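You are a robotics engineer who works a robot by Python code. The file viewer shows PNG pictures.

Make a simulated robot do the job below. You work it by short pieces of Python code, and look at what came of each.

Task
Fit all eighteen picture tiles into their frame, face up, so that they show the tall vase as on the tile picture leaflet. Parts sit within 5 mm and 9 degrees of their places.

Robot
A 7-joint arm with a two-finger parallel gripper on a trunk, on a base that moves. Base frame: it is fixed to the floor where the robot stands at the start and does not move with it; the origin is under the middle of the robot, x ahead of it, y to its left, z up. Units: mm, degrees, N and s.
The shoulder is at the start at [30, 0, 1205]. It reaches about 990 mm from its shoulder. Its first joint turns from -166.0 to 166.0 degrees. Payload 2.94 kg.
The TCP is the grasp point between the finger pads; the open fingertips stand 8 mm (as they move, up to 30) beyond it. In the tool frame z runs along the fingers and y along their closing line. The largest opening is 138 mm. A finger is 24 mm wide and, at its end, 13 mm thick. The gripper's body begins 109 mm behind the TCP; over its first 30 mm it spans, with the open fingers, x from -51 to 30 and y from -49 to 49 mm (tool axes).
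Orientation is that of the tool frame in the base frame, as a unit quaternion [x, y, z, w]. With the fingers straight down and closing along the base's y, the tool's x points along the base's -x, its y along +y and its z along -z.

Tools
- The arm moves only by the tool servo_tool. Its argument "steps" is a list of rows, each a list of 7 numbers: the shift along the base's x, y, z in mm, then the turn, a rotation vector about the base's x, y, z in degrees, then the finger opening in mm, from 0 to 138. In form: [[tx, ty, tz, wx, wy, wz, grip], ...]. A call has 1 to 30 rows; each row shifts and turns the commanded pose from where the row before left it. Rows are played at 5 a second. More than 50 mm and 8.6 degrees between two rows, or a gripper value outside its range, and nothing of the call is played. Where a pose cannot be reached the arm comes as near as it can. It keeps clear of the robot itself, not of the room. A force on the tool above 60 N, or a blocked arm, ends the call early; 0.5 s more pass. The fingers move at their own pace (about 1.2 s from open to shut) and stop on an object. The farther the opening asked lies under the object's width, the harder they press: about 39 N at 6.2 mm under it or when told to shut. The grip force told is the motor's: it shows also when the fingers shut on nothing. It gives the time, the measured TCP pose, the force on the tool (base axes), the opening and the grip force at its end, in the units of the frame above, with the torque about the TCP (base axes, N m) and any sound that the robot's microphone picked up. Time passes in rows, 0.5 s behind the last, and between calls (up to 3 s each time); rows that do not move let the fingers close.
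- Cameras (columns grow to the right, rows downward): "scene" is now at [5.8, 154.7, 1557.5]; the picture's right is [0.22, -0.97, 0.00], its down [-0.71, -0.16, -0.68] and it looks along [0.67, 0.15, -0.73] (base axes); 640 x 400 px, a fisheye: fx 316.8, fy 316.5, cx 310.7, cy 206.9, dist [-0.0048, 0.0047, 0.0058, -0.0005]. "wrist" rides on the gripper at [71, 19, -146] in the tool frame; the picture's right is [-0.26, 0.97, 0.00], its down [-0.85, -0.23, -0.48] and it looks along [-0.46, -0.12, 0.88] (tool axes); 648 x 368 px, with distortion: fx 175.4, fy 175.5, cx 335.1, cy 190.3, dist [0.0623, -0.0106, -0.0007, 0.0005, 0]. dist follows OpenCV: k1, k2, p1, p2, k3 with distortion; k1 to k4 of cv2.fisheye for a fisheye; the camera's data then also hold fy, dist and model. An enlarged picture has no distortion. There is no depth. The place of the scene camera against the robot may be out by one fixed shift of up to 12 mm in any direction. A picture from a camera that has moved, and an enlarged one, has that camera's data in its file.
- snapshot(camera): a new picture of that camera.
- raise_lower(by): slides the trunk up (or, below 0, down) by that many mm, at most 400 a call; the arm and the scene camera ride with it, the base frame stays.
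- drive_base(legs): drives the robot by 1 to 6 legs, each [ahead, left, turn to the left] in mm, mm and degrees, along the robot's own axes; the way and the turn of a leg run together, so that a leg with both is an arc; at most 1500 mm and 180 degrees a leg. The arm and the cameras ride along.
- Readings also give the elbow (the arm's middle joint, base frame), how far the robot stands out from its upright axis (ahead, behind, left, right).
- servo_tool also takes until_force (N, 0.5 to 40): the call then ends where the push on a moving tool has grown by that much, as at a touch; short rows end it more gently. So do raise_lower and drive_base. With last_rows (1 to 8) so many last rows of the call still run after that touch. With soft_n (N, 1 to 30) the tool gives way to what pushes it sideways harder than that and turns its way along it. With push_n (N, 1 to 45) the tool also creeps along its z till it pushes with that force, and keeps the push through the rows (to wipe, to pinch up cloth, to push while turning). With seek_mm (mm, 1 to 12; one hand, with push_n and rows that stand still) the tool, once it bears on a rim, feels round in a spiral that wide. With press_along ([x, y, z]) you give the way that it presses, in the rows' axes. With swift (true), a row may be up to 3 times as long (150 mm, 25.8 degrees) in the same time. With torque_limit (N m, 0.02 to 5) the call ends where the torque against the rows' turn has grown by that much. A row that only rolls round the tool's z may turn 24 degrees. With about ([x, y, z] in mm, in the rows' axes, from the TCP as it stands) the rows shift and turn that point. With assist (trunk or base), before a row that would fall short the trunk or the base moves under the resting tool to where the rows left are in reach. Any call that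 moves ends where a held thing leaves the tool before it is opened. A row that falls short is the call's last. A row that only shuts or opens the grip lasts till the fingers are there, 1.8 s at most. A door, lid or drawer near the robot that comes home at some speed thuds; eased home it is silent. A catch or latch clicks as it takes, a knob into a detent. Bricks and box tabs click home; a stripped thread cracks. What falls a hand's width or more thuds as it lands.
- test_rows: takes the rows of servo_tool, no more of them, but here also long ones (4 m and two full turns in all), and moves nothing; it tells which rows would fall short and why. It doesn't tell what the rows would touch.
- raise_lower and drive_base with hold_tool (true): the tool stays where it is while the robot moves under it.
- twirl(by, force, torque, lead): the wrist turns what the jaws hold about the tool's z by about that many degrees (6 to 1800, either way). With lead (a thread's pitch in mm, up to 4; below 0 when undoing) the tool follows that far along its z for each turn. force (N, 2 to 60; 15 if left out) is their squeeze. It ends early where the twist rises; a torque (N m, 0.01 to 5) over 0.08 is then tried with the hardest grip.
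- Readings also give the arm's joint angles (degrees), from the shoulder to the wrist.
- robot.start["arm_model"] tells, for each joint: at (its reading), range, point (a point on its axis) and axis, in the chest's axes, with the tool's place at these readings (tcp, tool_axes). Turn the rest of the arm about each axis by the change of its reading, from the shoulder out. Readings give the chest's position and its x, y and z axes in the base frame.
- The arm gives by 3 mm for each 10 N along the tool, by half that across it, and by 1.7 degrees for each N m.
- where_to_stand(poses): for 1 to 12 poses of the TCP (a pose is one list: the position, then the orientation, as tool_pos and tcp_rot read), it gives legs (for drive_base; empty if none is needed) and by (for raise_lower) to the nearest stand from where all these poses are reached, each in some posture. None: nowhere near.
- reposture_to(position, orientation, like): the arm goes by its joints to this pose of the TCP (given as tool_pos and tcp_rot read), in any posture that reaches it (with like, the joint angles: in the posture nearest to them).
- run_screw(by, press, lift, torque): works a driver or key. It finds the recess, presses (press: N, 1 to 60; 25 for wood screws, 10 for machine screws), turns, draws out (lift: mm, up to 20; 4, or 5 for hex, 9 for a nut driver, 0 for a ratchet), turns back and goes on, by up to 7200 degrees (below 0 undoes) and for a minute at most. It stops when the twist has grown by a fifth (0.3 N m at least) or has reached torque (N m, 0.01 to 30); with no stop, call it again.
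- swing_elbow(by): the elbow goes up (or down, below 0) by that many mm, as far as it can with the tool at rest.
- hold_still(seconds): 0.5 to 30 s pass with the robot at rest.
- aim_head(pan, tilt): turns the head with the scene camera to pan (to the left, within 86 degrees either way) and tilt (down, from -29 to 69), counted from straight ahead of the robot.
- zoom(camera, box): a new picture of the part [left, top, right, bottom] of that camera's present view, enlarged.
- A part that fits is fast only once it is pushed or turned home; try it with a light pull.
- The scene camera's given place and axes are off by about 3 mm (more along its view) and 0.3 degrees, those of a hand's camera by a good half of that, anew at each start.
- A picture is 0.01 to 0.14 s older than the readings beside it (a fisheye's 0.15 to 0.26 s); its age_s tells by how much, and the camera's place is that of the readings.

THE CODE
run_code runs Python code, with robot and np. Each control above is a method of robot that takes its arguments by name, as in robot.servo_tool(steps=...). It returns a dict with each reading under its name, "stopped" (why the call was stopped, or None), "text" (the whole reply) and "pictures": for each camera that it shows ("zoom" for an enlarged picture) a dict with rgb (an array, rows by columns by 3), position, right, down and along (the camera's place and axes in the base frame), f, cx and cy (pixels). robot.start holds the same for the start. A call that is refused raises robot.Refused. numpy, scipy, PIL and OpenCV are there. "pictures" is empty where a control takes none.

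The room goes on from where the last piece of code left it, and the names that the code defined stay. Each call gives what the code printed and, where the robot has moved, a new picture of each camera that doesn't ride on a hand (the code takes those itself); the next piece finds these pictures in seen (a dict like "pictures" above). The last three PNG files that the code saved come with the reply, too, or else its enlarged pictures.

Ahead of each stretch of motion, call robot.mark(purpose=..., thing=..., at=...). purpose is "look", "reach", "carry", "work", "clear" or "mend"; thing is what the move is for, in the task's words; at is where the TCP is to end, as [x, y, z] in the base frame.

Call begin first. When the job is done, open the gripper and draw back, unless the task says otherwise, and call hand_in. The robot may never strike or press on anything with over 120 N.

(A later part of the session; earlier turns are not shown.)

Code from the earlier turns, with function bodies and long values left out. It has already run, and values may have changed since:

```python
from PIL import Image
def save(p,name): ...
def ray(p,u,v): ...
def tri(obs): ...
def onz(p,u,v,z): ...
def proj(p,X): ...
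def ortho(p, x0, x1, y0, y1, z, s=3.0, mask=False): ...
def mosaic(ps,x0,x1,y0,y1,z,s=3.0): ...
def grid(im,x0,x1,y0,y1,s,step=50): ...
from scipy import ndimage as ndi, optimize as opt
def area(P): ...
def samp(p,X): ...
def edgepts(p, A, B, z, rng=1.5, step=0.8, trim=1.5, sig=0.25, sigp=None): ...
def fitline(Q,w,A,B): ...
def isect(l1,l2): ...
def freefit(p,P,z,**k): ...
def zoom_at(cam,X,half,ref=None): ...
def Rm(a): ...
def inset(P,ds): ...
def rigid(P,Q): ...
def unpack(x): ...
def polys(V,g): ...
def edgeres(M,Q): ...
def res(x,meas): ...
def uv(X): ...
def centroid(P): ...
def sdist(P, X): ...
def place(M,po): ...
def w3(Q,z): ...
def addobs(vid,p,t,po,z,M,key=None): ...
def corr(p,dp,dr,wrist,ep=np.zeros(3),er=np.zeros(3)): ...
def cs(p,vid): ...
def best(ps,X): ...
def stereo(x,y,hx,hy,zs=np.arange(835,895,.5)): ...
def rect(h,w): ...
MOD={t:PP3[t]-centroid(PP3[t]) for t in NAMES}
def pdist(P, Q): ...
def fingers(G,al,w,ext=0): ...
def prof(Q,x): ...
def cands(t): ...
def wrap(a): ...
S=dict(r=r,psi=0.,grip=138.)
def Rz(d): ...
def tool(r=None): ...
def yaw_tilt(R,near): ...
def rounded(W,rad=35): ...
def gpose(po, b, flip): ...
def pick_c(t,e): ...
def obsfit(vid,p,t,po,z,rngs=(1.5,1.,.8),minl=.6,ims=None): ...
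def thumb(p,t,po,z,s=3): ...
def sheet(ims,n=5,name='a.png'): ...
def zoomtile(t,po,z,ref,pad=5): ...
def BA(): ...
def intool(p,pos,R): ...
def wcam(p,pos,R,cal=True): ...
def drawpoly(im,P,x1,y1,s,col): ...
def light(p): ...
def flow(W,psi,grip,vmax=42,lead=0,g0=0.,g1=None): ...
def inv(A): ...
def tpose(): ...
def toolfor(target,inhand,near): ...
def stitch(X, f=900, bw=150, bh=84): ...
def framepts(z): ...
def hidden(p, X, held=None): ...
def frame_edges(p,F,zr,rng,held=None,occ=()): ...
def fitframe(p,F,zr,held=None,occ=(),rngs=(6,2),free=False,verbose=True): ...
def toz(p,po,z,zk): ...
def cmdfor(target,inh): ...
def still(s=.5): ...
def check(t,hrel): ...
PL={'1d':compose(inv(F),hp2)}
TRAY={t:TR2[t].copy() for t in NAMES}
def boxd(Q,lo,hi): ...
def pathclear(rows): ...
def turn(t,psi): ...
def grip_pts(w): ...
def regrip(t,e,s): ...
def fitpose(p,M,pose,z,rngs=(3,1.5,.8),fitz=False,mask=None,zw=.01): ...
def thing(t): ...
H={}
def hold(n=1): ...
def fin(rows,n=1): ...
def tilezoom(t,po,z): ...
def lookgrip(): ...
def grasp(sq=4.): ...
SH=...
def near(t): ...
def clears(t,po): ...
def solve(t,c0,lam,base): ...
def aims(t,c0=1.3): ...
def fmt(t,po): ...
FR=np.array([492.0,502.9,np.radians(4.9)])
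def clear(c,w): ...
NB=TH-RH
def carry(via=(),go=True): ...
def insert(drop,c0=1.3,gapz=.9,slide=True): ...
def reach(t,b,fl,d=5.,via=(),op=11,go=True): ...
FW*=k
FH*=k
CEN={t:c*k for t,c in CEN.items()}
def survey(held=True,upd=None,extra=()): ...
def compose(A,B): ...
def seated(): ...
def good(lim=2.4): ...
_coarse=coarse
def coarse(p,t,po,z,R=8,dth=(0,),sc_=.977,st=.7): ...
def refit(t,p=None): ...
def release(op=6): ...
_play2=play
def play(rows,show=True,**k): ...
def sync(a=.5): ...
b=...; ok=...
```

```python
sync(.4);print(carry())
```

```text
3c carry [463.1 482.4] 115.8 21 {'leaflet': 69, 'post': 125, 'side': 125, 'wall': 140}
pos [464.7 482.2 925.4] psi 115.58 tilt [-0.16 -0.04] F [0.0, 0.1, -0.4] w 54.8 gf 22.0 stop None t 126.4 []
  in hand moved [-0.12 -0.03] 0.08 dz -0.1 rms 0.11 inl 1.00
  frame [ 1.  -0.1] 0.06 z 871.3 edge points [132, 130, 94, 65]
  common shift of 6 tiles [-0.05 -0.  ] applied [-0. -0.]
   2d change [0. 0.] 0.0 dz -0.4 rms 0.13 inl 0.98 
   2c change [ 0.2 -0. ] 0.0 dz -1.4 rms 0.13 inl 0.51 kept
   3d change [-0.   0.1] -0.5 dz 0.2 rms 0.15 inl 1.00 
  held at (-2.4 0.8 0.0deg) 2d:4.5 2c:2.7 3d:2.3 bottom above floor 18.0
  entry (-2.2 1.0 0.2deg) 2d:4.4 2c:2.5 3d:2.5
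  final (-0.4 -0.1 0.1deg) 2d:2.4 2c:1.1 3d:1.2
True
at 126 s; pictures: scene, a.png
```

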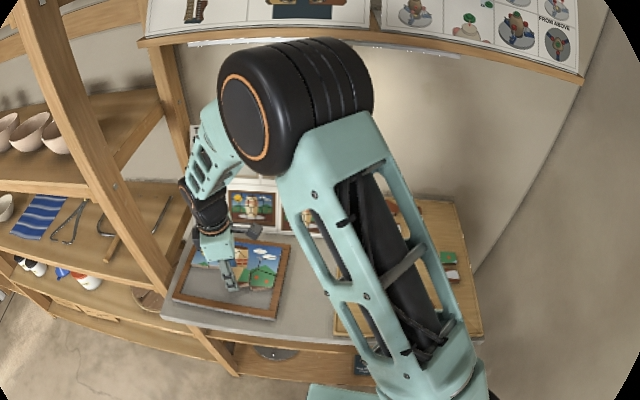

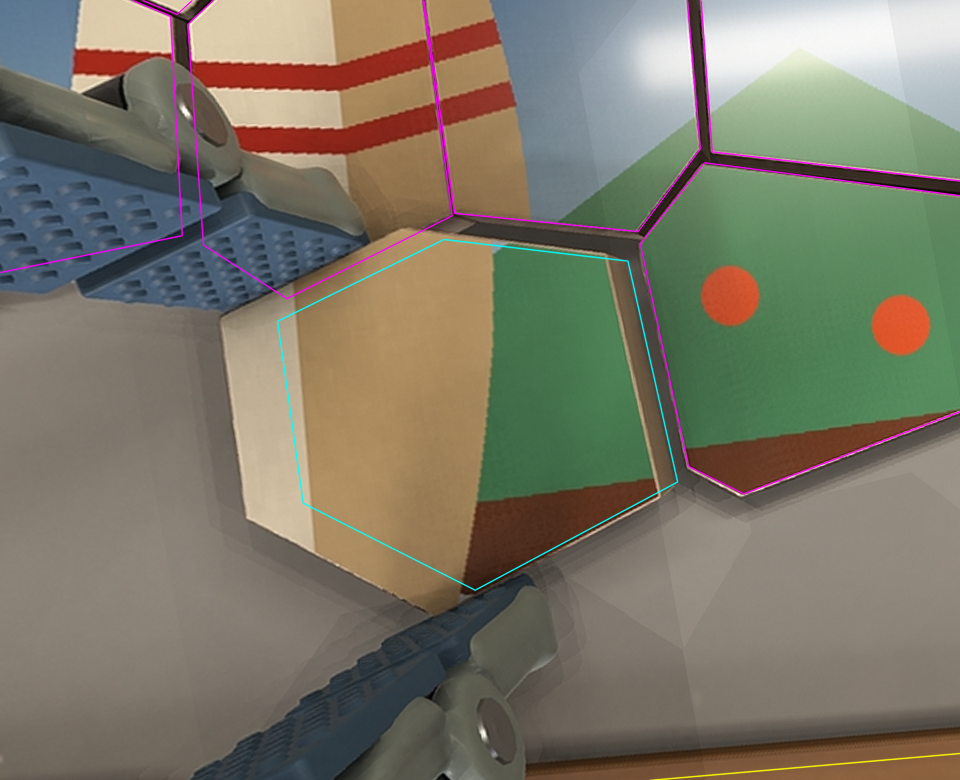

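```python
ok=insert(True,c0=.5,gapz=.9)
if ok and good():
    release(6)
    if seated():
        sync(.6);b=regrip('3b','m-l',-4)
        ok=reach('3b',b,103,d=4.4);print(ok)
        if ok: print(grasp())
```

```text
pos [467.5 480.5 910.8] psi 115.99 tilt [0. 0.] F [0.9, -0.8, -1.6] w 54.8 gf 21.5 stop None t 128.2 []
  in hand moved [-0.19  0.16] -0.21 dz 1.1 rms 0.12 inl 0.97
  frame [ 0.5 -0.4] 0.0 z 870.0 edge points [132, 128, 93, 41]
  common shift of 6 tiles [-0.05 -0.11] applied [-0. -0.]
   2d change [-0.  -0.1] 0.0 dz -0.3 rms 0.14 inl 0.79 
   2c change [ 0.3 -0.1] -0.2 dz -1.5 rms 0.06 inl 0.50 kept
   3d change [ 0.1 -0.7] 0.3 dz 0.4 rms 0.13 inl 0.79 
  held at (0.7 -1.2 0.3deg) 2d:1.1 2c:0.6 3d:0.7 bottom above floor 4.6
  aim (0.5 -0.6 0.1deg) 2d:1.4 2c:0.5 3d:1.3 tips above neighbours 0.3
  min clearance 0.6, rim 9.0
pos [467.5 480.4 910.8] psi 115.48 tilt [0.06 0.1 ] F [0.4, 0.1, 0.0] w 60.2 gf 0.0 stop None t 128.8 []
  frame [ 0.4 -0.4] 0.01 z 870.1 edge points [132, 130, 89, 36]
  common shift of 7 tiles [-0.01 -0.04] applied [-0. -0.]
   2d change [ 0. -0.] -0.0 dz -0.0 rms 0.12 inl 1.00 
   2c change [-0.2 -0. ] -0.4 dz 3.8 rms 0.15 inl 0.60 
   3d change [0.  0.1] 0.3 dz 1.1 rms 0.04 inl 1.00 
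  refit 3c (0.3 -0.7 -0.0deg) 2d:1.6 2c:0.6 3d:1.2 dz 0.1 rms 0.12 inl 0.90
3b m-l s -4 w 57.1 tray 13.3 frame -11.2
3b reach [644.4  83.4] 103.0 17 {'leaflet': 75, 'post': 128, 'side': 128, 'wall': 246}
pos [644.2  83.9 897.7] psi 103.24 tilt [-0.3 -0.2] F [0.1, 0.1, 0.0] w 68.3 gf 0.0 stop None t 132.5 []
grip point off [ 0.3 -0.9] angle -0.0 ztop 869.2 0.12 0.95
True
pos [644.3  83.8 897.7] psi 103.24 tilt [-0.3 -0.2] F [-0.2, 0.3, -0.4] w 57.3 gf 18.3 stop None t 133.3 []
held: w 57.3 vs 57.1 hrel [-29.2 -27.3 -28.2 -28.2] pose [-4.  3.] angle -0.1 0.14 0.93
True
at 133 s; pictures: scene, c.png, a.png, b.png
```

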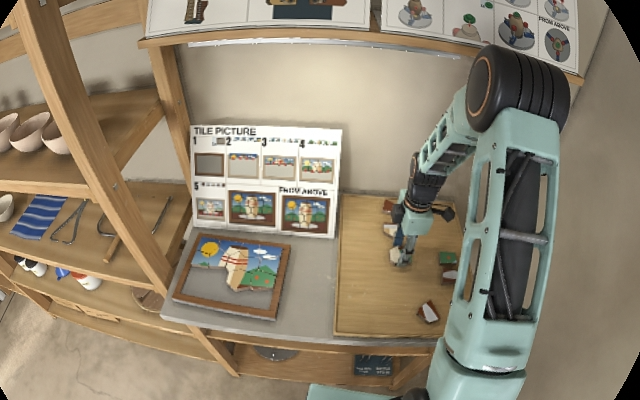

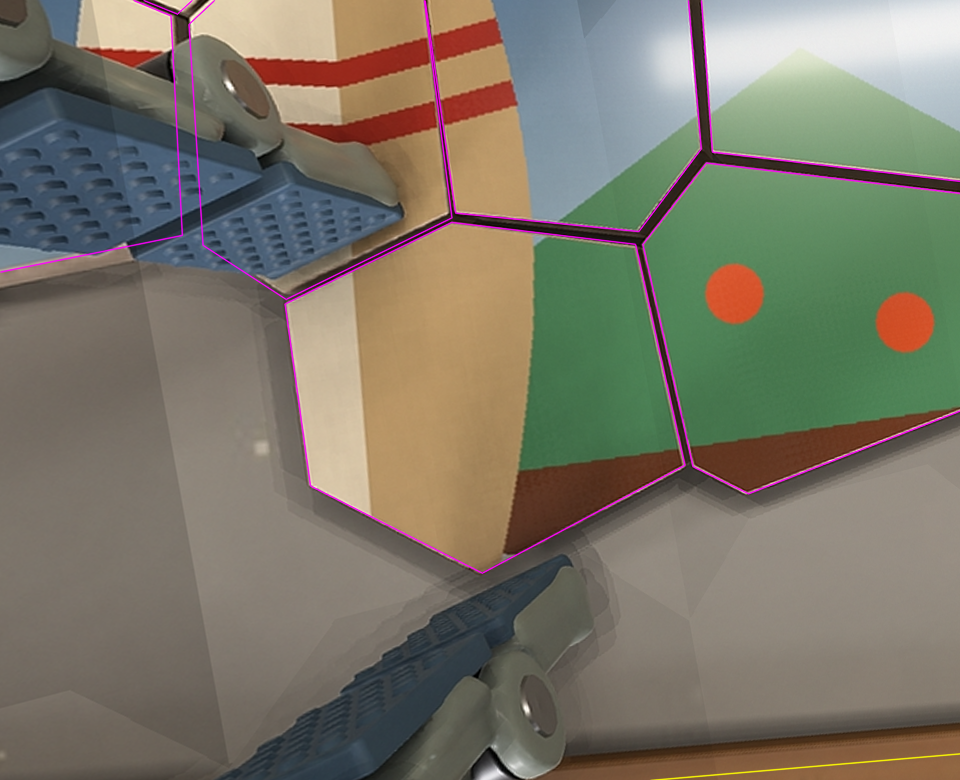

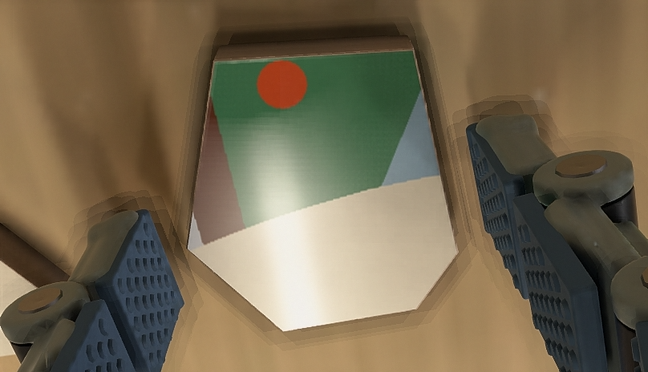

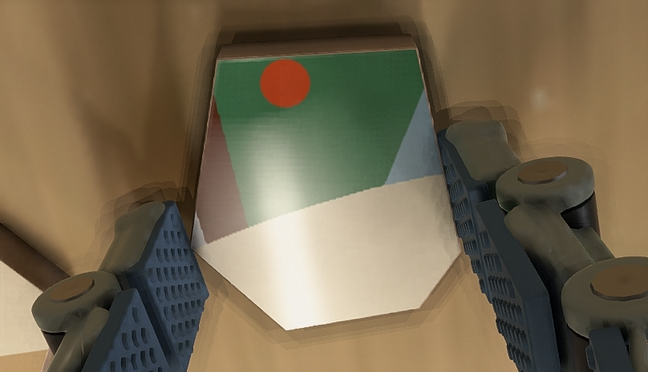

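```python
sync(.4);print(carry())
```

```text
3b carry [460.4 528.6] -77.1 25 {'leaflet': 97, 'post': 43, 'side': 43, 'wall': 246}
pos [460.2 530.2 924.9] psi -77.09 tilt [0.05 0.25] F [-1.0, 1.1, -1.0] w 57.3 gf 18.0 stop None t 138.8 []
  in hand moved [ 0.25 -0.05] 0.01 dz -1.3 rms 0.12 inl 0.97
  frame [ 0.7 -0.2] 0.06 z 870.1 edge points [132, 26, 102, 152]
  common shift of 5 tiles [0.17 0.14] applied [0. 0.]
   2c change [0. 0.] 0.0 dz 0.0 rms 9.00 inl 0.00 kept
   2b change [-0.1  0.1] 0.0 dz -0.7 rms 0.13 inl 0.63 
   2a change [0.2 0.2] -0.0 dz -0.9 rms 0.13 inl 1.00 
   3c change [0.7 0.4] 0.2 dz 5.0 rms 0.09 inl 0.44 kept
  held at (-3.2 -0.3 0.8deg) 2c:4.7 2b:5.7 2a:4.3 3c:2.3 bottom above floor 17.7
  entry (-1.3 0.0 0.9deg) 2c:3.4 2b:3.8 2a:2.4 3c:2.6
  final (0.7 -0.9 0.0deg) 2c:1.5 2b:2.2 2a:1.3 3c:1.7
True
at 139 s; pictures: scene, a.png
```

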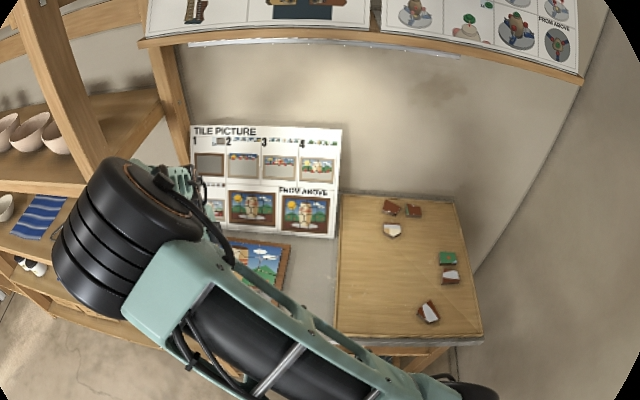

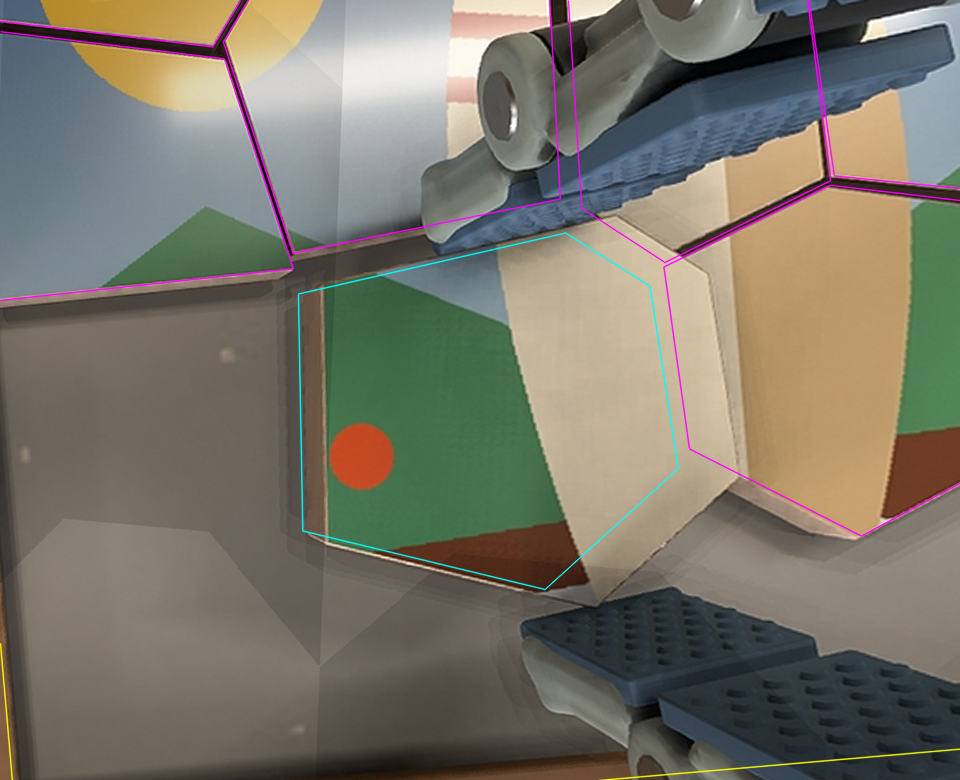

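```python
ok=insert(True,c0=.9,gapz=.9)
if ok and good(): release(6)
for e,ss,fl in (('L2-m',(-6,0,6,10),-81),('n-L3',(-6,0,6),-85),('m-n',(12,15),3),('L3-L2',(0,4),8)):
    for s in ss:
        b=regrip('3a',e,s);xy,psi=gpose(TRAY['3a'],b,fl);p2=psi+turn('3a',psi);xy2,_=gpose(compose(FR,np.r_[CEN['3a'],0]),b,p2)
        print('    ',round(psi),round(p2),{k:round(v) for k,v in clear(np.r_[xy2,912,p2],b['w']+8).items() if v<60})
```

```text
pos [464.9 529.3 912.8] psi -78.07 tilt [0.13 0.34] F [-0.6, 0.7, -0.5] w 57.3 gf 18.6 stop None t 140.7 []
  in hand moved [-0.01 -0.02] -0.11 dz -1.0 rms 0.13 inl 0.98
  frame [ 1.5 -1.1] -0.15 z 871.6 edge points [132, 0, 103, 156]
  common shift of 3 tiles [0.11 0.  ] applied [0. 0.]
   2c change [-0.3 -0.1] 0.7 dz 0.0 rms 0.00 inl 0.01 kept
   2b change [ 0.1 -0. ] 0.2 dz -0.5 rms 0.09 inl 0.60 
   2a change [0.1 0. ] 0.0 dz -0.8 rms 0.12 inl 1.00 
   3c change [0.8 0.4] 0.1 dz 4.3 rms 0.08 inl 0.51 kept
  held at (0.6 -0.9 -0.1deg) 2c:1.6 2b:2.5 2a:1.3 3c:1.8 bottom above floor 4.2
  aim (0.7 -0.9 0.0deg) 2c:1.5 2b:2.4 2a:1.3 3c:1.7 tips above neighbours 0.7
  min clearance 1.3, rim 9.0
pos [464.8 529.4 912.8] psi -78.14 tilt [0.13 0.34] F [-0.1, -0.4, 0.1] w 63.2 gf 0.0 stop None t 141.2 []
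  frame [ 1.5 -1.1] -0.09 z 871.5 edge points [131, 0, 100, 156]
  common shift of 4 tiles [0.14 0.05] applied [0. 0.]
   2c change [-0.1 -0.6] 0.7 dz 0.0 rms 0.07 inl 0.04 kept
   2b change [-0.1 -0.1] 0.1 dz -0.0 rms 0.12 inl 0.58 
   2a change [-0.  0.] -0.0 dz -0.8 rms 0.11 inl 1.00 
   3c change [0.4 0.1] 0.5 dz 2.2 rms 0.15 inl 0.66 
  refit 3b (0.5 -0.7 0.2deg) 2c:1.7 2b:2.5 2a:1.0 3c:1.8 dz -0.7 rms 0.15 inl 0.81
3a L2-m s -6 w 38.7 tray -2.1 frame -11.4
     -81 97 {'post': 32, 'side': 32}
3a L2-m s 0 w 38.3 tray -0.4 frame -11.4
     -81 97 {'post': 26, 'side': 26}
3a L2-m s 6 w 37.8 tray 1.3 frame -11.4
     -81 97 {'post': 20, 'side': 20}
3a L2-m s 10 w 37.5 tray 2.5 frame -11.4
     -81 97 {'post': 16, 'side': 16}
3a n-L3 s -6 w 37.8 tray 0.7 frame -13.1
     -85 93 {'post': 20, 'side': 20}
3a n-L3 s 0 w 38.3 tray -1.0 frame -13.1
     -85 93 {'post': 26, 'side': 26}
3a n-L3 s 6 w 38.7 tray -2.7 frame -13.1
     -85 93 {'post': 32, 'side': 32}
3a m-n s 12 w 50.6 tray 11.6 frame -11.1
     3 180 {'post': 26, 'side': 26}
3a m-n s 15 w 50.6 tray 8.6 frame -11.1
     3 180 {'post': 27, 'side': 27}
3a L3-L2 s 0 w 50.3 tray 22.1 frame -13.0
     8 185 {'post': 27, 'side': 27}
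3a L3-L2 s 4 w 49.9 tray 26.1 frame -13.0
     8 185 {'post': 26, 'side': 26}
at 141 s; pictures: scene, a.png, c.png
```

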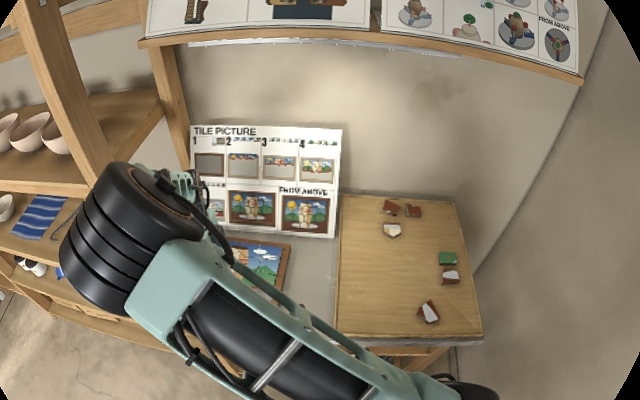

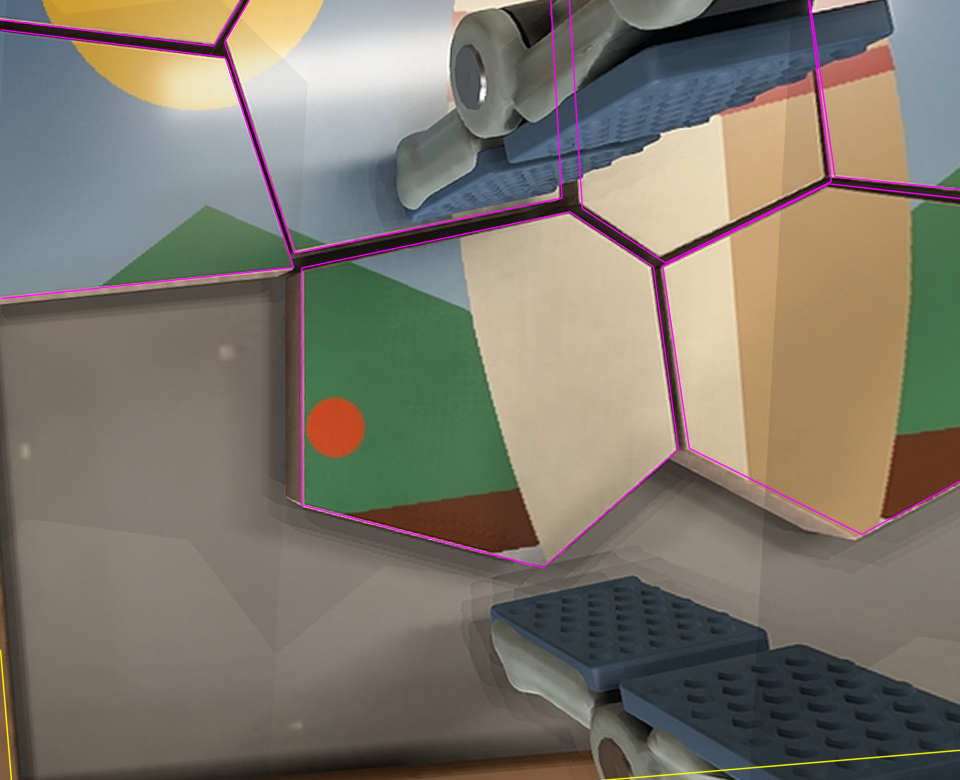

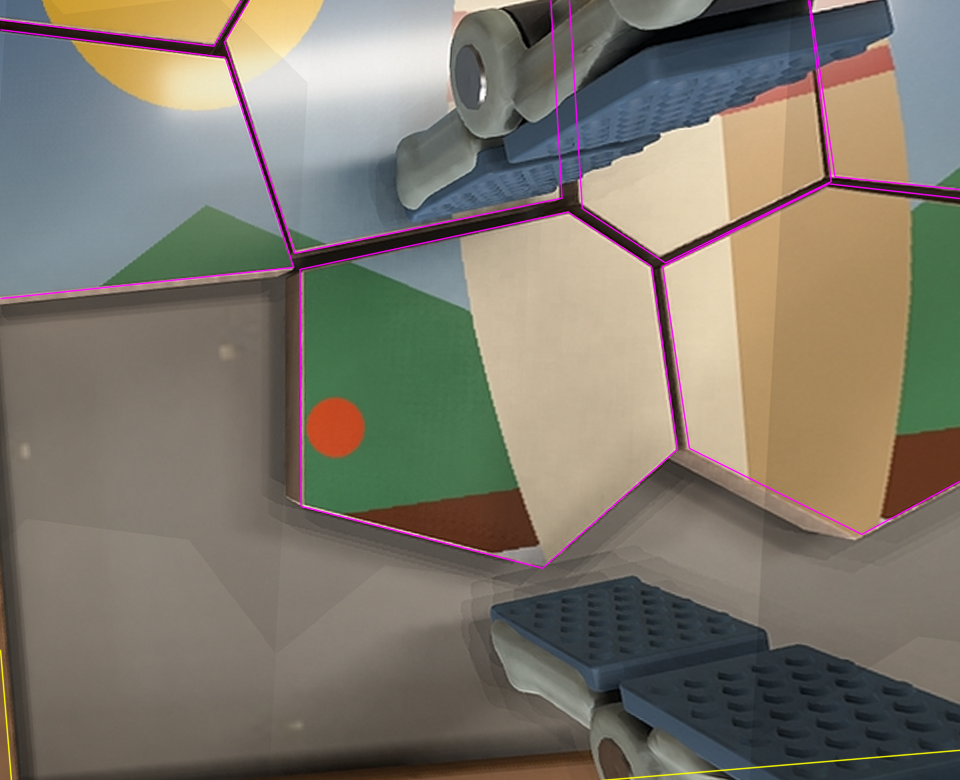

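```python
sync(.6);b=regrip('3a','L3-L2',3)
ok=reach('3a',b,8,d=4.9);print(ok)
if ok: ok=grasp()
if ok: sync(.4);print(carry())
```

```text
3a L3-L2 s 3 w 50.0 tray 25.1 frame -13.0
3a reach [661.1 -58. ] 7.6 22 {'leaflet': 91, 'post': 46, 'side': 46, 'wall': 246}
pos [660.1 -59.1 895.5] psi 7.80 tilt [0.11 0.01] F [0.0, -0.2, 0.8] w 61.4 gf 0.1 stop None t 145.9 []
grip point off [2.3 0.8] angle -0.8 ztop 868.0 0.21 0.95
True
pos [660.  -59.  895.6] psi 7.80 tilt [0. 0.] F [0.2, -0.3, 0.1] w 50.3 gf 21.5 stop None t 146.7 []
held: w 50.3 vs 50.0 hrel [-27.1 -26.8 -27.6 -27.2] pose [-0.3  0.1] angle -0.4 0.22 0.87
3a carry [458.9 591. ] 185.3 25 {'leaflet': 92, 'post': 27, 'side': 27, 'wall': 244}
pos [460.2 590.4 923. ] psi 185.04 tilt [ 0.12 -0.11] F [-0.1, 1.0, 0.0] w 50.3 gf 21.4 stop None t 151.9 []
  in hand moved [-0.04  0.49] 0.17 dz -1.5 rms 0.13 inl 0.90
  frame [ 0.5 -1.8] -0.13 z 871.1 edge points [30, 101, 153, 77]
  common shift of 10 tiles [-0.03  0.15] applied [-0.  0.]
   2b change [-0. -0.] -0.4 dz -0.4 rms 0.09 inl 1.00 
   2a change [ 0.  -0.2] 0.2 dz -0.7 rms 0.11 inl 1.00 
   3b change [-0.1 -0.1] -0.1 dz -0.7 rms 0.08 inl 0.59 
  held at (-2.9 -0.2 0.0deg) 2b:6.1 2a:3.8 3b:2.1 left:1.9 bottom above floor 15.9
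  entry (-1.6 -0.4 -0.0deg) 2b:4.8 2a:2.5 3b:2.0 left:2.1
  final (-0.1 -0.5 -0.4deg) 2b:3.5 2a:1.2 3b:1.9 left:2.1
True
at 152 s; pictures: scene, b.png, a.png
```

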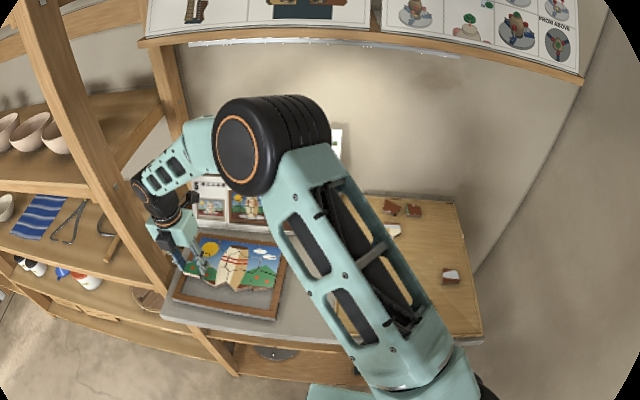

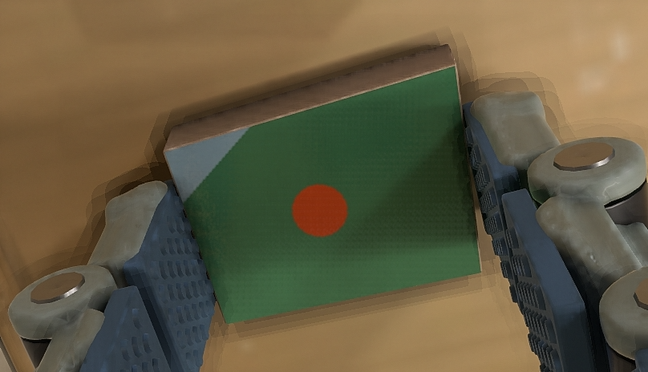

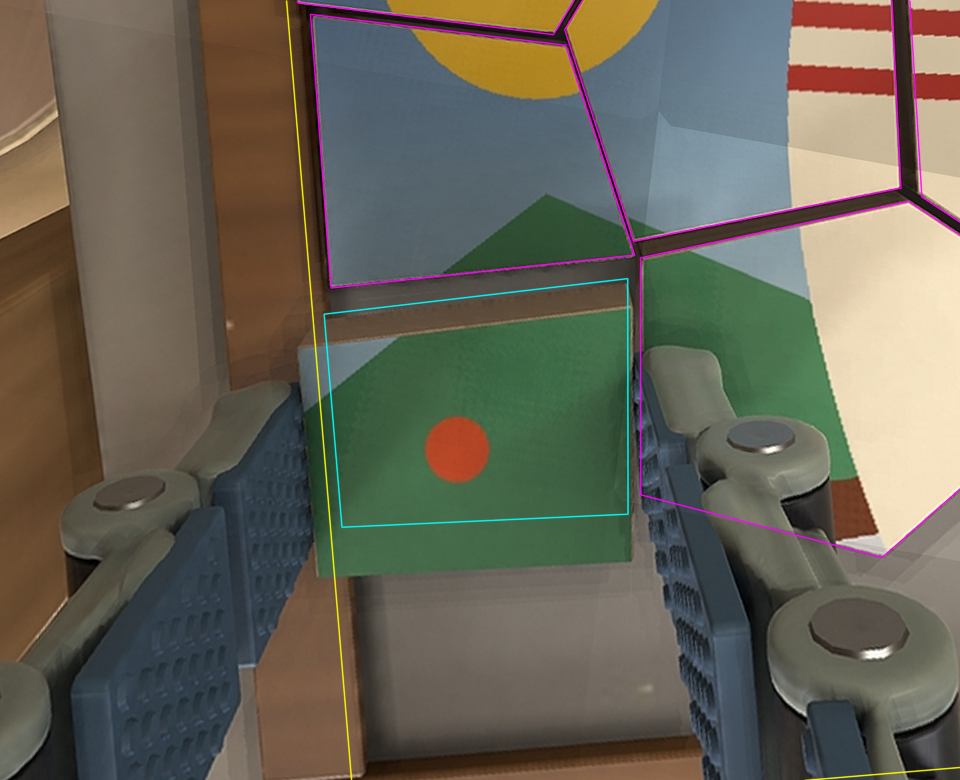

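```python
ok=insert(True,c0=.3,gapz=.9)
if ok and good():
    release(6)
    if seated():
        sync(.6);b=regrip('4e','R3-BR',14)
        ok=reach('4e',b,66,d=4.6,via=[(600,200)]);print(ok)
        if ok: print(grasp())
```

```text
pos [462.4 590.9 913.6] psi 185.04 tilt [ 0.01 -0.11] F [-1.1, 0.3, -1.8] w 50.3 gf 22.3 stop None t 153.8 []
  in hand moved [-0.23 -0.55] 0.16 dz 1.0 rms 0.16 inl 0.93
  frame [ 0.  -1.8] 0.03 z 870.6 edge points [30, 100, 132, 75]
  common shift of 10 tiles [0.05 0.3 ] applied [0. 0.]
   2b change [0.1 0.1] 0.0 dz -0.7 rms 0.08 inl 1.00 
   2a change [ 0. -0.] 0.0 dz 0.0 rms 0.03 inl 0.71 
   3b change [0.1 0.1] -0.1 dz -0.7 rms 0.07 inl 0.56 
  held at (0.3 0.7 0.0deg) 2b:3.0 2a:0.6 3b:3.1 left:1.0 bottom above floor 7.0
  aim (0.6 -0.5 -0.0deg) 2b:2.7 2a:0.3 3b:2.0 left:2.2 tips above neighbours 2.5
  min clearance 0.6, rim 1.0
pos [462.5 591.1 913.4] psi 185.04 tilt [ 0.01 -0.11] F [0.6, 0.0, -0.1] w 56.3 gf 0.0 stop None t 154.4 []
  frame [ 0.1 -1.8] 0.03 z 870.6 edge points [30, 100, 133, 80]
  common shift of 10 tiles [0.02 0.28] applied [0. 0.]
   2b change [-0. -0.] 0.0 dz -0.6 rms 0.08 inl 1.00 
   2a change [0.2 0. ] 0.1 dz -0.5 rms 0.07 inl 0.99 
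   3b change [-0. -0.] 0.0 dz -0.5 rms 0.05 inl 0.54 kept
  refit 3a (1.3 0.2 -0.5deg) 2b:2.2 2a:-0.1 3b:2.6 left:1.3 dz 1.0 rms 0.04 inl 0.79
4e R3-BR s 14 w 46.0 tray 27.6 frame -6.9
4e reach [817.8 130.2] 66.0 22 {'leaflet': 58, 'post': 28, 'side': 28, 'wall': 53}
pos [818.3 130.4 895.6] psi 66.33 tilt [-0.16  0.03] F [0.5, 0.6, 0.4] w 56.3 gf 0.1 stop None t 159.2 []
grip point off [ 0.  -0.8] angle -0.1 ztop 868.9 0.08 0.99
True
pos [818.4 130.3 895.4] psi 66.33 tilt [-0.16  0.03] F [-0.7, -0.4, -0.6] w 46.1 gf 14.9 stop None t 159.8 []
held: w 46.1 vs 46.0 hrel [-26.9 -27.1 -26.1 -26.4] pose [-14.2  -3.3] angle 0.2 0.11 0.99
True
at 160 s; pictures: scene, c.png, a.png, b.png
```

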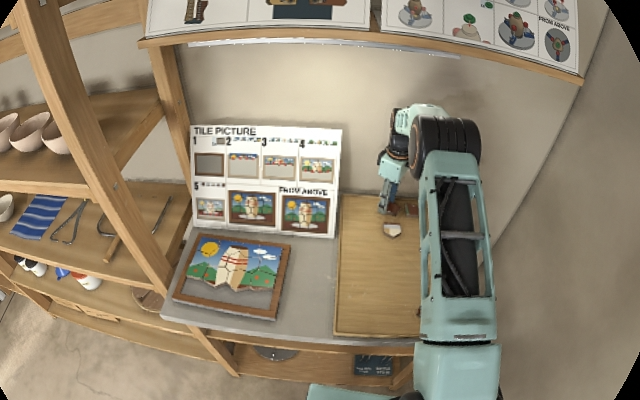

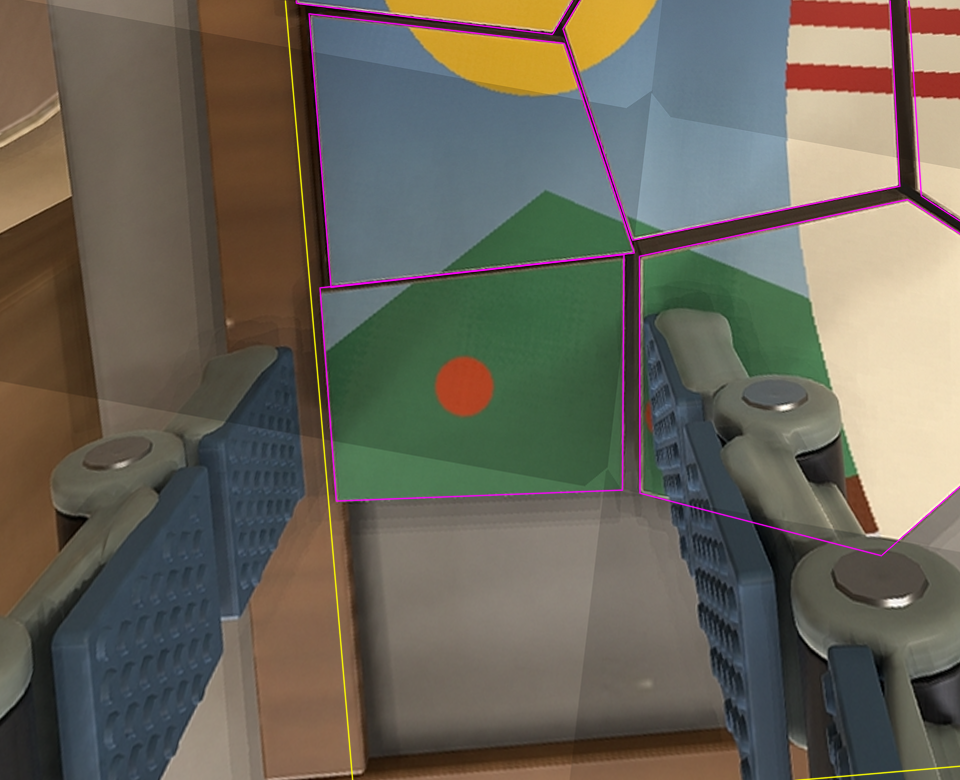

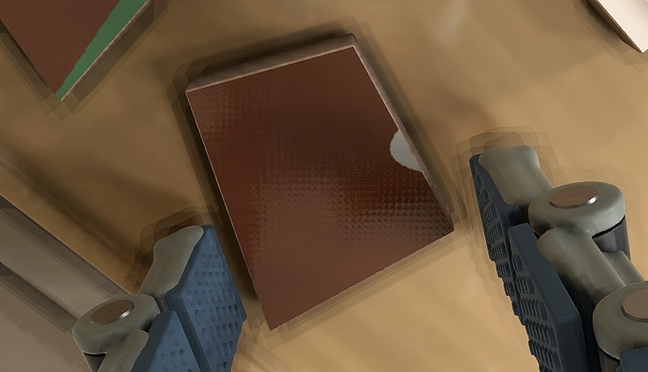

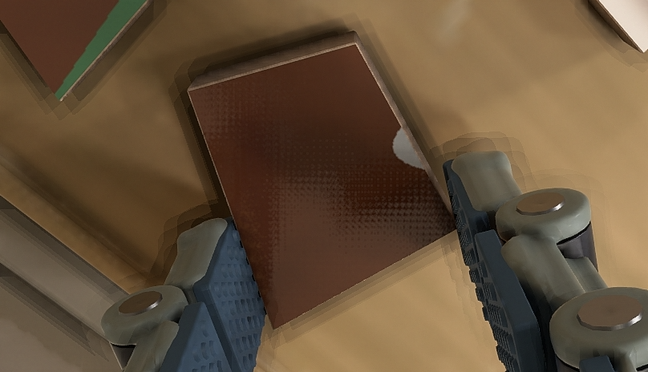

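```python
sync(.4);print(carry(via=[(620,160)]))
```

```text
4e carry [451.8 403.1] 4.7 18 {'leaflet': 70, 'post': 212, 'side': 213, 'wall': 53}
pos [452.  403.6 925. ] psi 4.24 tilt [-0.12  0.11] F [-0.3, -1.1, 0.1] w 46.1 gf 19.3 stop None t 163.7 []
  in hand moved [-0.06  0.13] -0.18 dz -0.5 rms 0.10 inl 1.00
  frame [2.2 0.1] -0.16 z 871.1 edge points [70, 61, 241, 128]
  common shift of 7 tiles [-0.31 -0.32] applied [-0. -0.]
   3d change [-0.3 -0.3] -0.1 dz 0.0 rms 0.05 inl 0.32 kept
  held at (-1.7 0.2 -0.4deg) 3d:2.9 bot:-0.1 right:1.5 bottom above floor 18.4
  entry (-0.1 0.6 0.0deg) 3d:1.4 bot:1.6 right:2.2
  final (0.3 -0.3 0.0deg) 3d:1.3 bot:2.0 right:1.3
True
at 164 s; pictures: scene, a.png
```

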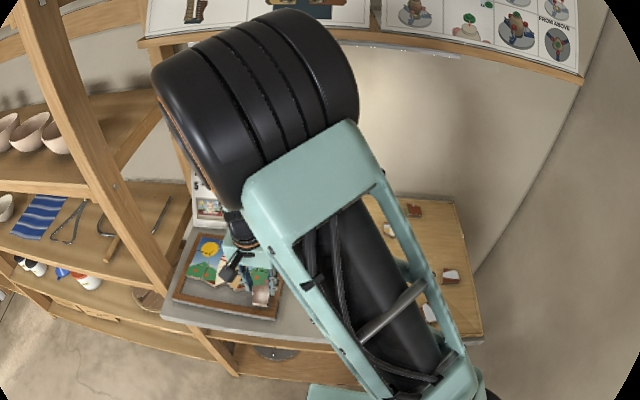

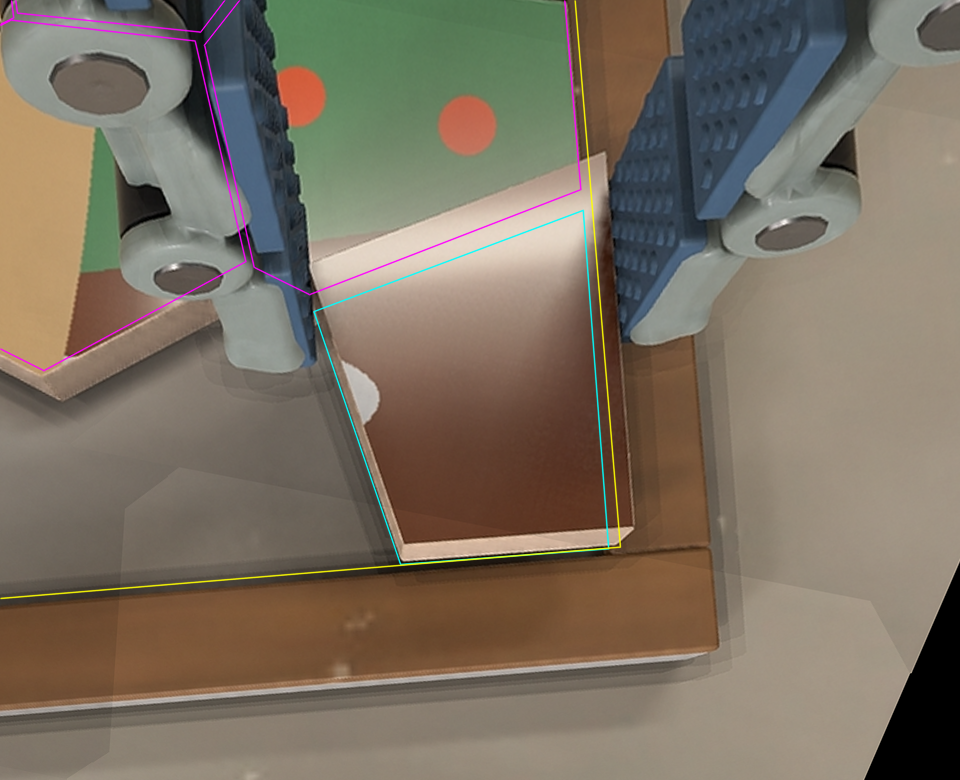

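```python
def solve(t,c0,lam,base,rim=0.):
    def f(x):
        po=base+x*[1,1,1/30];return sum(max(0,c0-v-(0 if k in MOD else rim))**2 for k,v in clears(t,po).items())+lam*(x[:2]@x[:2])+max(lam,.5)*x[2]**2
    s=opt.minimize(f,[0,0,0],method='Nelder-Mead',options=dict(initial_simplex=np.r_[np.zeros((1,3)),np.eye(3)*.5],xatol=.01,fatol=1e-4));return base+s.x*[1,1,1/30]
def aims(t,c0=1.3):
    fin_=solve(t,c0,.15,np.r_[CEN[t]+SH[t],0],rim=c0-1.7);ent=solve(t,2.8,.2,fin_,rim=2.2);return ent,fin_
print([fmt('4e',a) for a in aims('4e',1.)])
ok=insert(True,c0=1.,gapz=.7)
if ok and good():
    release(6)
    if seated():
        sync(.6);b=regrip('4d','B4-B3',8)
        ok=reach('4d',b,30,d=4.4);print(ok)
        if ok: print(grasp())
```

```text
['(-0.9 -0.3 0.1deg) 3d:2.5 bot:0.7 right:1.2', '(0.4 0.1 -0.0deg) 3d:1.2 bot:2.1 right:1.6']
pos [454.7 403.  911. ] psi 5.04 tilt [0. 0.] F [-1.4, 0.6, -0.1] w 46.1 gf 18.8 stop None t 165.3 []
  in hand moved [ 0.04 -0.1 ] 0.32 dz -0.1 rms 0.07 inl 1.00
  frame [ 1.7 -0. ] 0.08 z 870.6 edge points [62, 52, 244, 128]
  common shift of 7 tiles [-0.4  -0.34] applied [-0. -0.]
   3d change [-0.2 -0.2] 0.0 dz 0.0 rms 0.02 inl 0.33 kept
  held at (1.2 -0.6 0.4deg) 3d:0.5 bot:2.7 right:0.8 bottom above floor 5.0
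  aim (0.4 0.1 -0.0deg) 3d:1.2 bot:2.1 right:1.6 tips above neighbours -0.1
  min clearance 0.5, rim 0.8
pos [454.7 403.  911. ] psi 5.04 tilt [0. 0.] F [0.0, 0.0, -0.4] w 51.9 gf 0.0 stop None t 165.9 []
  frame [1.7 0. ] 0.08 z 870.6 edge points [62, 55, 235, 128]
  common shift of 7 tiles [-0.39 -0.33] applied [-0. -0.]
   3d change [ 0.1 -0.2] -0.4 dz -0.2 rms 0.02 inl 0.59 
  refit 4e (0.9 -1.1 -0.2deg) 3d:1.0 bot:2.6 right:0.4 dz -0.2 rms 0.06 inl 0.99
4d B4-B3 s 8 w 48.4 tray 30.0 frame -12.6
4d reach [488.5   3.7] 29.9 16 {'leaflet': 188, 'post': 212, 'side': 213, 'wall': 394}
pos [487.7   5.1 895.8] psi 29.91 tilt [-0.09  0.33] F [0.2, -0.3, 0.0] w 59.6 gf 0.1 stop None t 169.5 []
grip point off [ 1.1 -0.6] angle 0.2 ztop 868.4 0.15 0.96
True
pos [487.9   5.  895.8] psi 29.91 tilt [-0.2  0.3] F [0.3, 0.4, 0.4] w 48.8 gf 22.7 stop None t 170.3 []
held: w 48.8 vs 48.4 hrel [-27.3 -27.3 -27.  -27.1] pose [-7.1 -3.9] angle 0.2 0.15 0.95
True
at 170 s; pictures: scene, c.png, a.png, b.png
```

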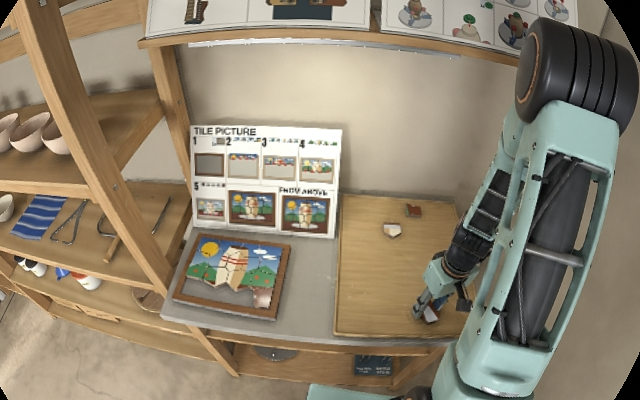

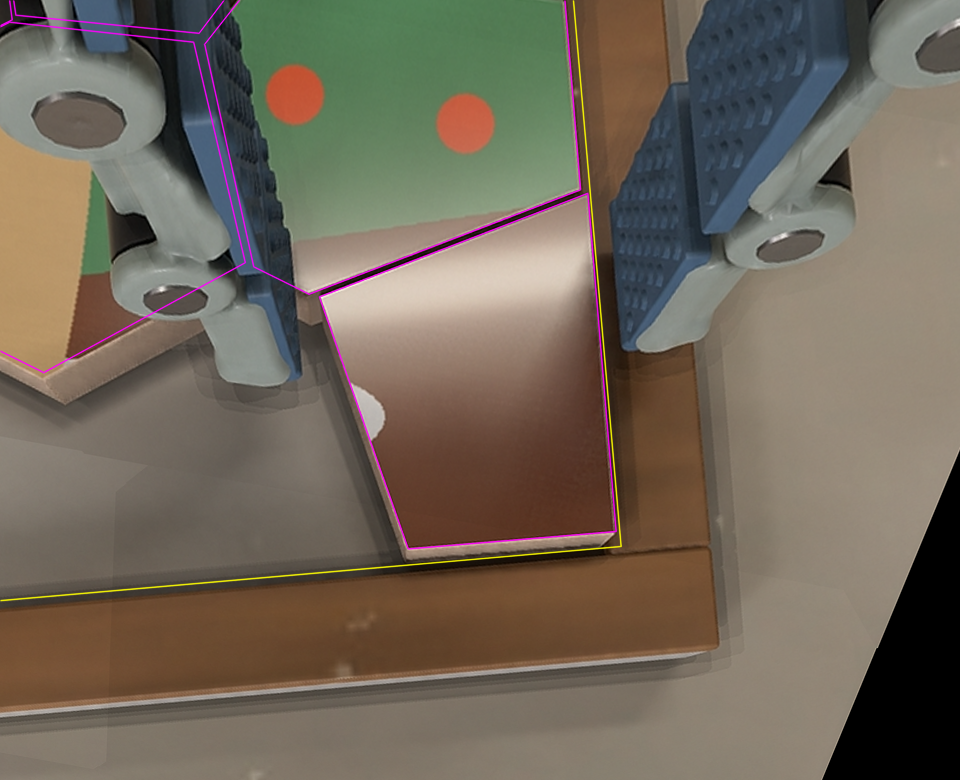

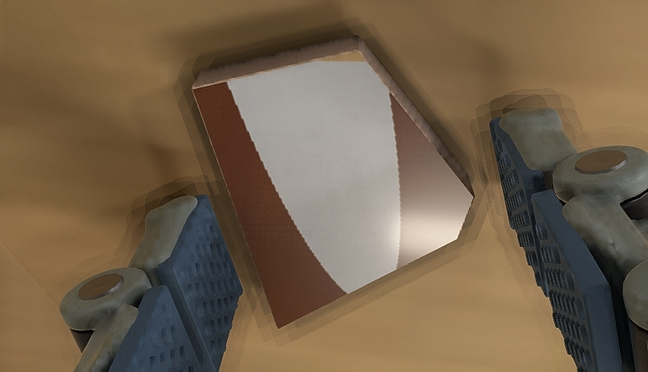

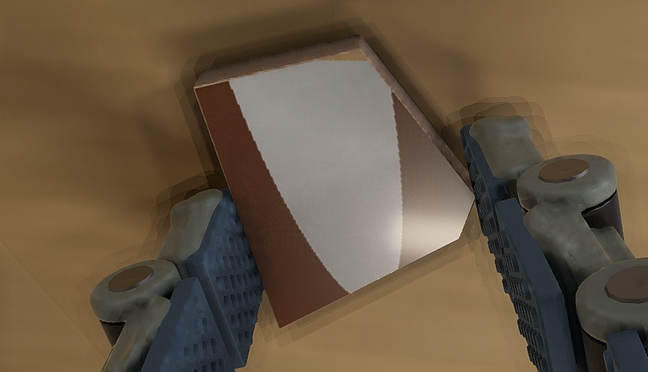

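```python
sync(.4);print(carry())
```

```text
4d carry [430.4 435.9] -85.3 17 {'leaflet': 188, 'post': 136, 'side': 136, 'wall': 396}
pos [430.3 435.7 925.8] psi -85.06 tilt [0.08 0.08] F [-0.5, -0.2, -1.6] w 48.8 gf 22.1 stop None t 174.2 []
  in hand moved [0.16 0.06] 0.37 dz -0.0 rms 0.15 inl 0.96
  frame [ 0.5 -1.1] 0.03 z 871.0 edge points [83, 58, 135, 0]
  common shift of 8 tiles [-0.08  0.07] applied [-0.  0.]
   3d change [0.2 0.6] -0.0 dz 0.3 rms 0.04 inl 0.24 kept
   3c change [-0.6  0.2] -1.0 dz -0.5 rms 0.11 inl 0.78 
   4e change [-0.2  0.6] -0.0 dz 0.0 rms 0.04 inl 0.32 kept
  held at (-2.5 -1.2 0.5deg) 3d:3.5 3c:4.1 4e:2.1 bot:-1.1 bottom above floor 18.8
  entry (-0.9 -0.4 -0.3deg) 3d:2.6 3c:2.6 4e:2.8 bot:0.6
  final (0.3 -0.6 0.0deg) 3d:1.5 3c:1.4 4e:2.2 bot:2.0
True
at 174 s; pictures: scene, a.png
```

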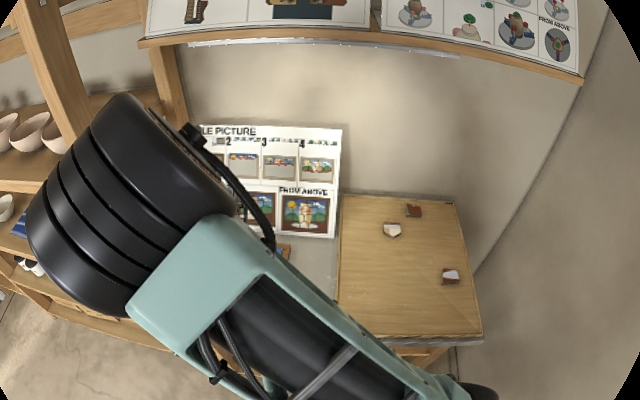

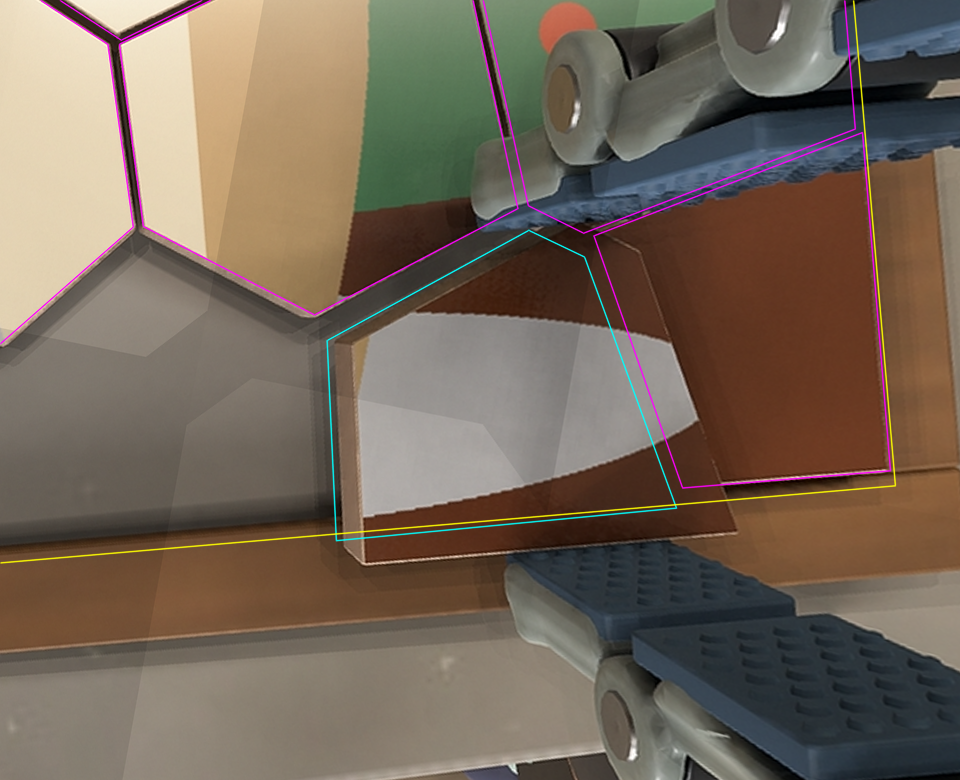

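```python
ok=insert(True,c0=1.,gapz=.8)
if ok and good():
    release(6)
    if seated():
        sync(.6);b=regrip('4c','B3-B2',-2)
        ok=reach('4c',b,-82,d=4.3,via=[(590,190)]);print(ok)
        if ok: print(grasp())
```

```text
pos [433.6 437.3 911.6] psi -85.87 tilt [-0.01  0.16] F [-0.2, 0.7, -1.2] w 48.8 gf 22.0 stop None t 175.9 []
  in hand moved [0.01 0.08] -0.07 dz 0.6 rms 0.16 inl 0.97
  frame [ 1.2 -0. ] 0.06 z 870.6 edge points [80, 58, 125, 0]
  common shift of 8 tiles [-0.06  0.12] applied [-0.  0.]
   3d change [0.3 0.7] 0.1 dz 0.2 rms 0.05 inl 0.20 kept
   3c change [-0.   0.1] -0.0 dz -0.2 rms 0.09 inl 0.65 
   4e change [-0.2  0.6] -0.1 dz 0.0 rms 0.04 inl 0.37 kept
  held at (0.3 -0.8 -0.4deg) 3d:1.4 3c:1.7 4e:2.0 bot:1.7 bottom above floor 5.0
  aim (0.3 -0.6 0.0deg) 3d:1.5 3c:1.4 4e:2.2 bot:2.0 tips above neighbours 0.5
  min clearance 1.4, rim 1.7
pos [433.6 437.2 911.5] psi -85.87 tilt [-0.01  0.16] F [-0.1, 0.2, 0.0] w 54.8 gf 0.0 stop None t 176.5 []
  frame [ 1.3 -0. ] 0.06 z 870.6 edge points [80, 58, 127, 0]
  common shift of 8 tiles [-0.08  0.11] applied [-0.  0.]
   3d change [0.2 0.7] -0.3 dz 0.1 rms 0.04 inl 0.15 kept
   3c change [-0.1 -0.1] 0.0 dz 0.5 rms 0.10 inl 0.77 
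   4e change [-0.3  0.5] -0.1 dz -0.7 rms 0.10 inl 0.59 
  refit 4d (0.3 -0.5 -1.5deg) 3d:1.4 3c:1.2 4e:1.5 bot:1.1 dz 0.7 rms 0.10 inl 0.92
4c B3-B2 s -2 w 50.2 tray 30.0 frame -11.6
4c reach [726.4 105.7] -82.4 18 {'leaflet': 68, 'post': 136, 'side': 139, 'wall': 161}
pos [725.6 106.  896.7] psi -82.62 tilt [ 0.41 -0.05] F [-0.2, 0.4, -0.9] w 60.9 gf 0.1 stop None t 180.4 []
grip point off [1.6 0.4] angle -0.0 ztop 868.6 0.12 0.98
True
pos [725.7 106.  896.8] psi -82.62 tilt [ 0.41 -0.05] F [-0.4, 0.3, 0.4] w 50.5 gf 18.7 stop None t 181.2 []
held: w 50.5 vs 50.2 hrel [-28.3 -27.4 -27.7 -27.8] pose [-0.6  3.8] angle -0.1 0.14 0.96
True
at 181 s; pictures: scene, c.png, a.png, b.png
```

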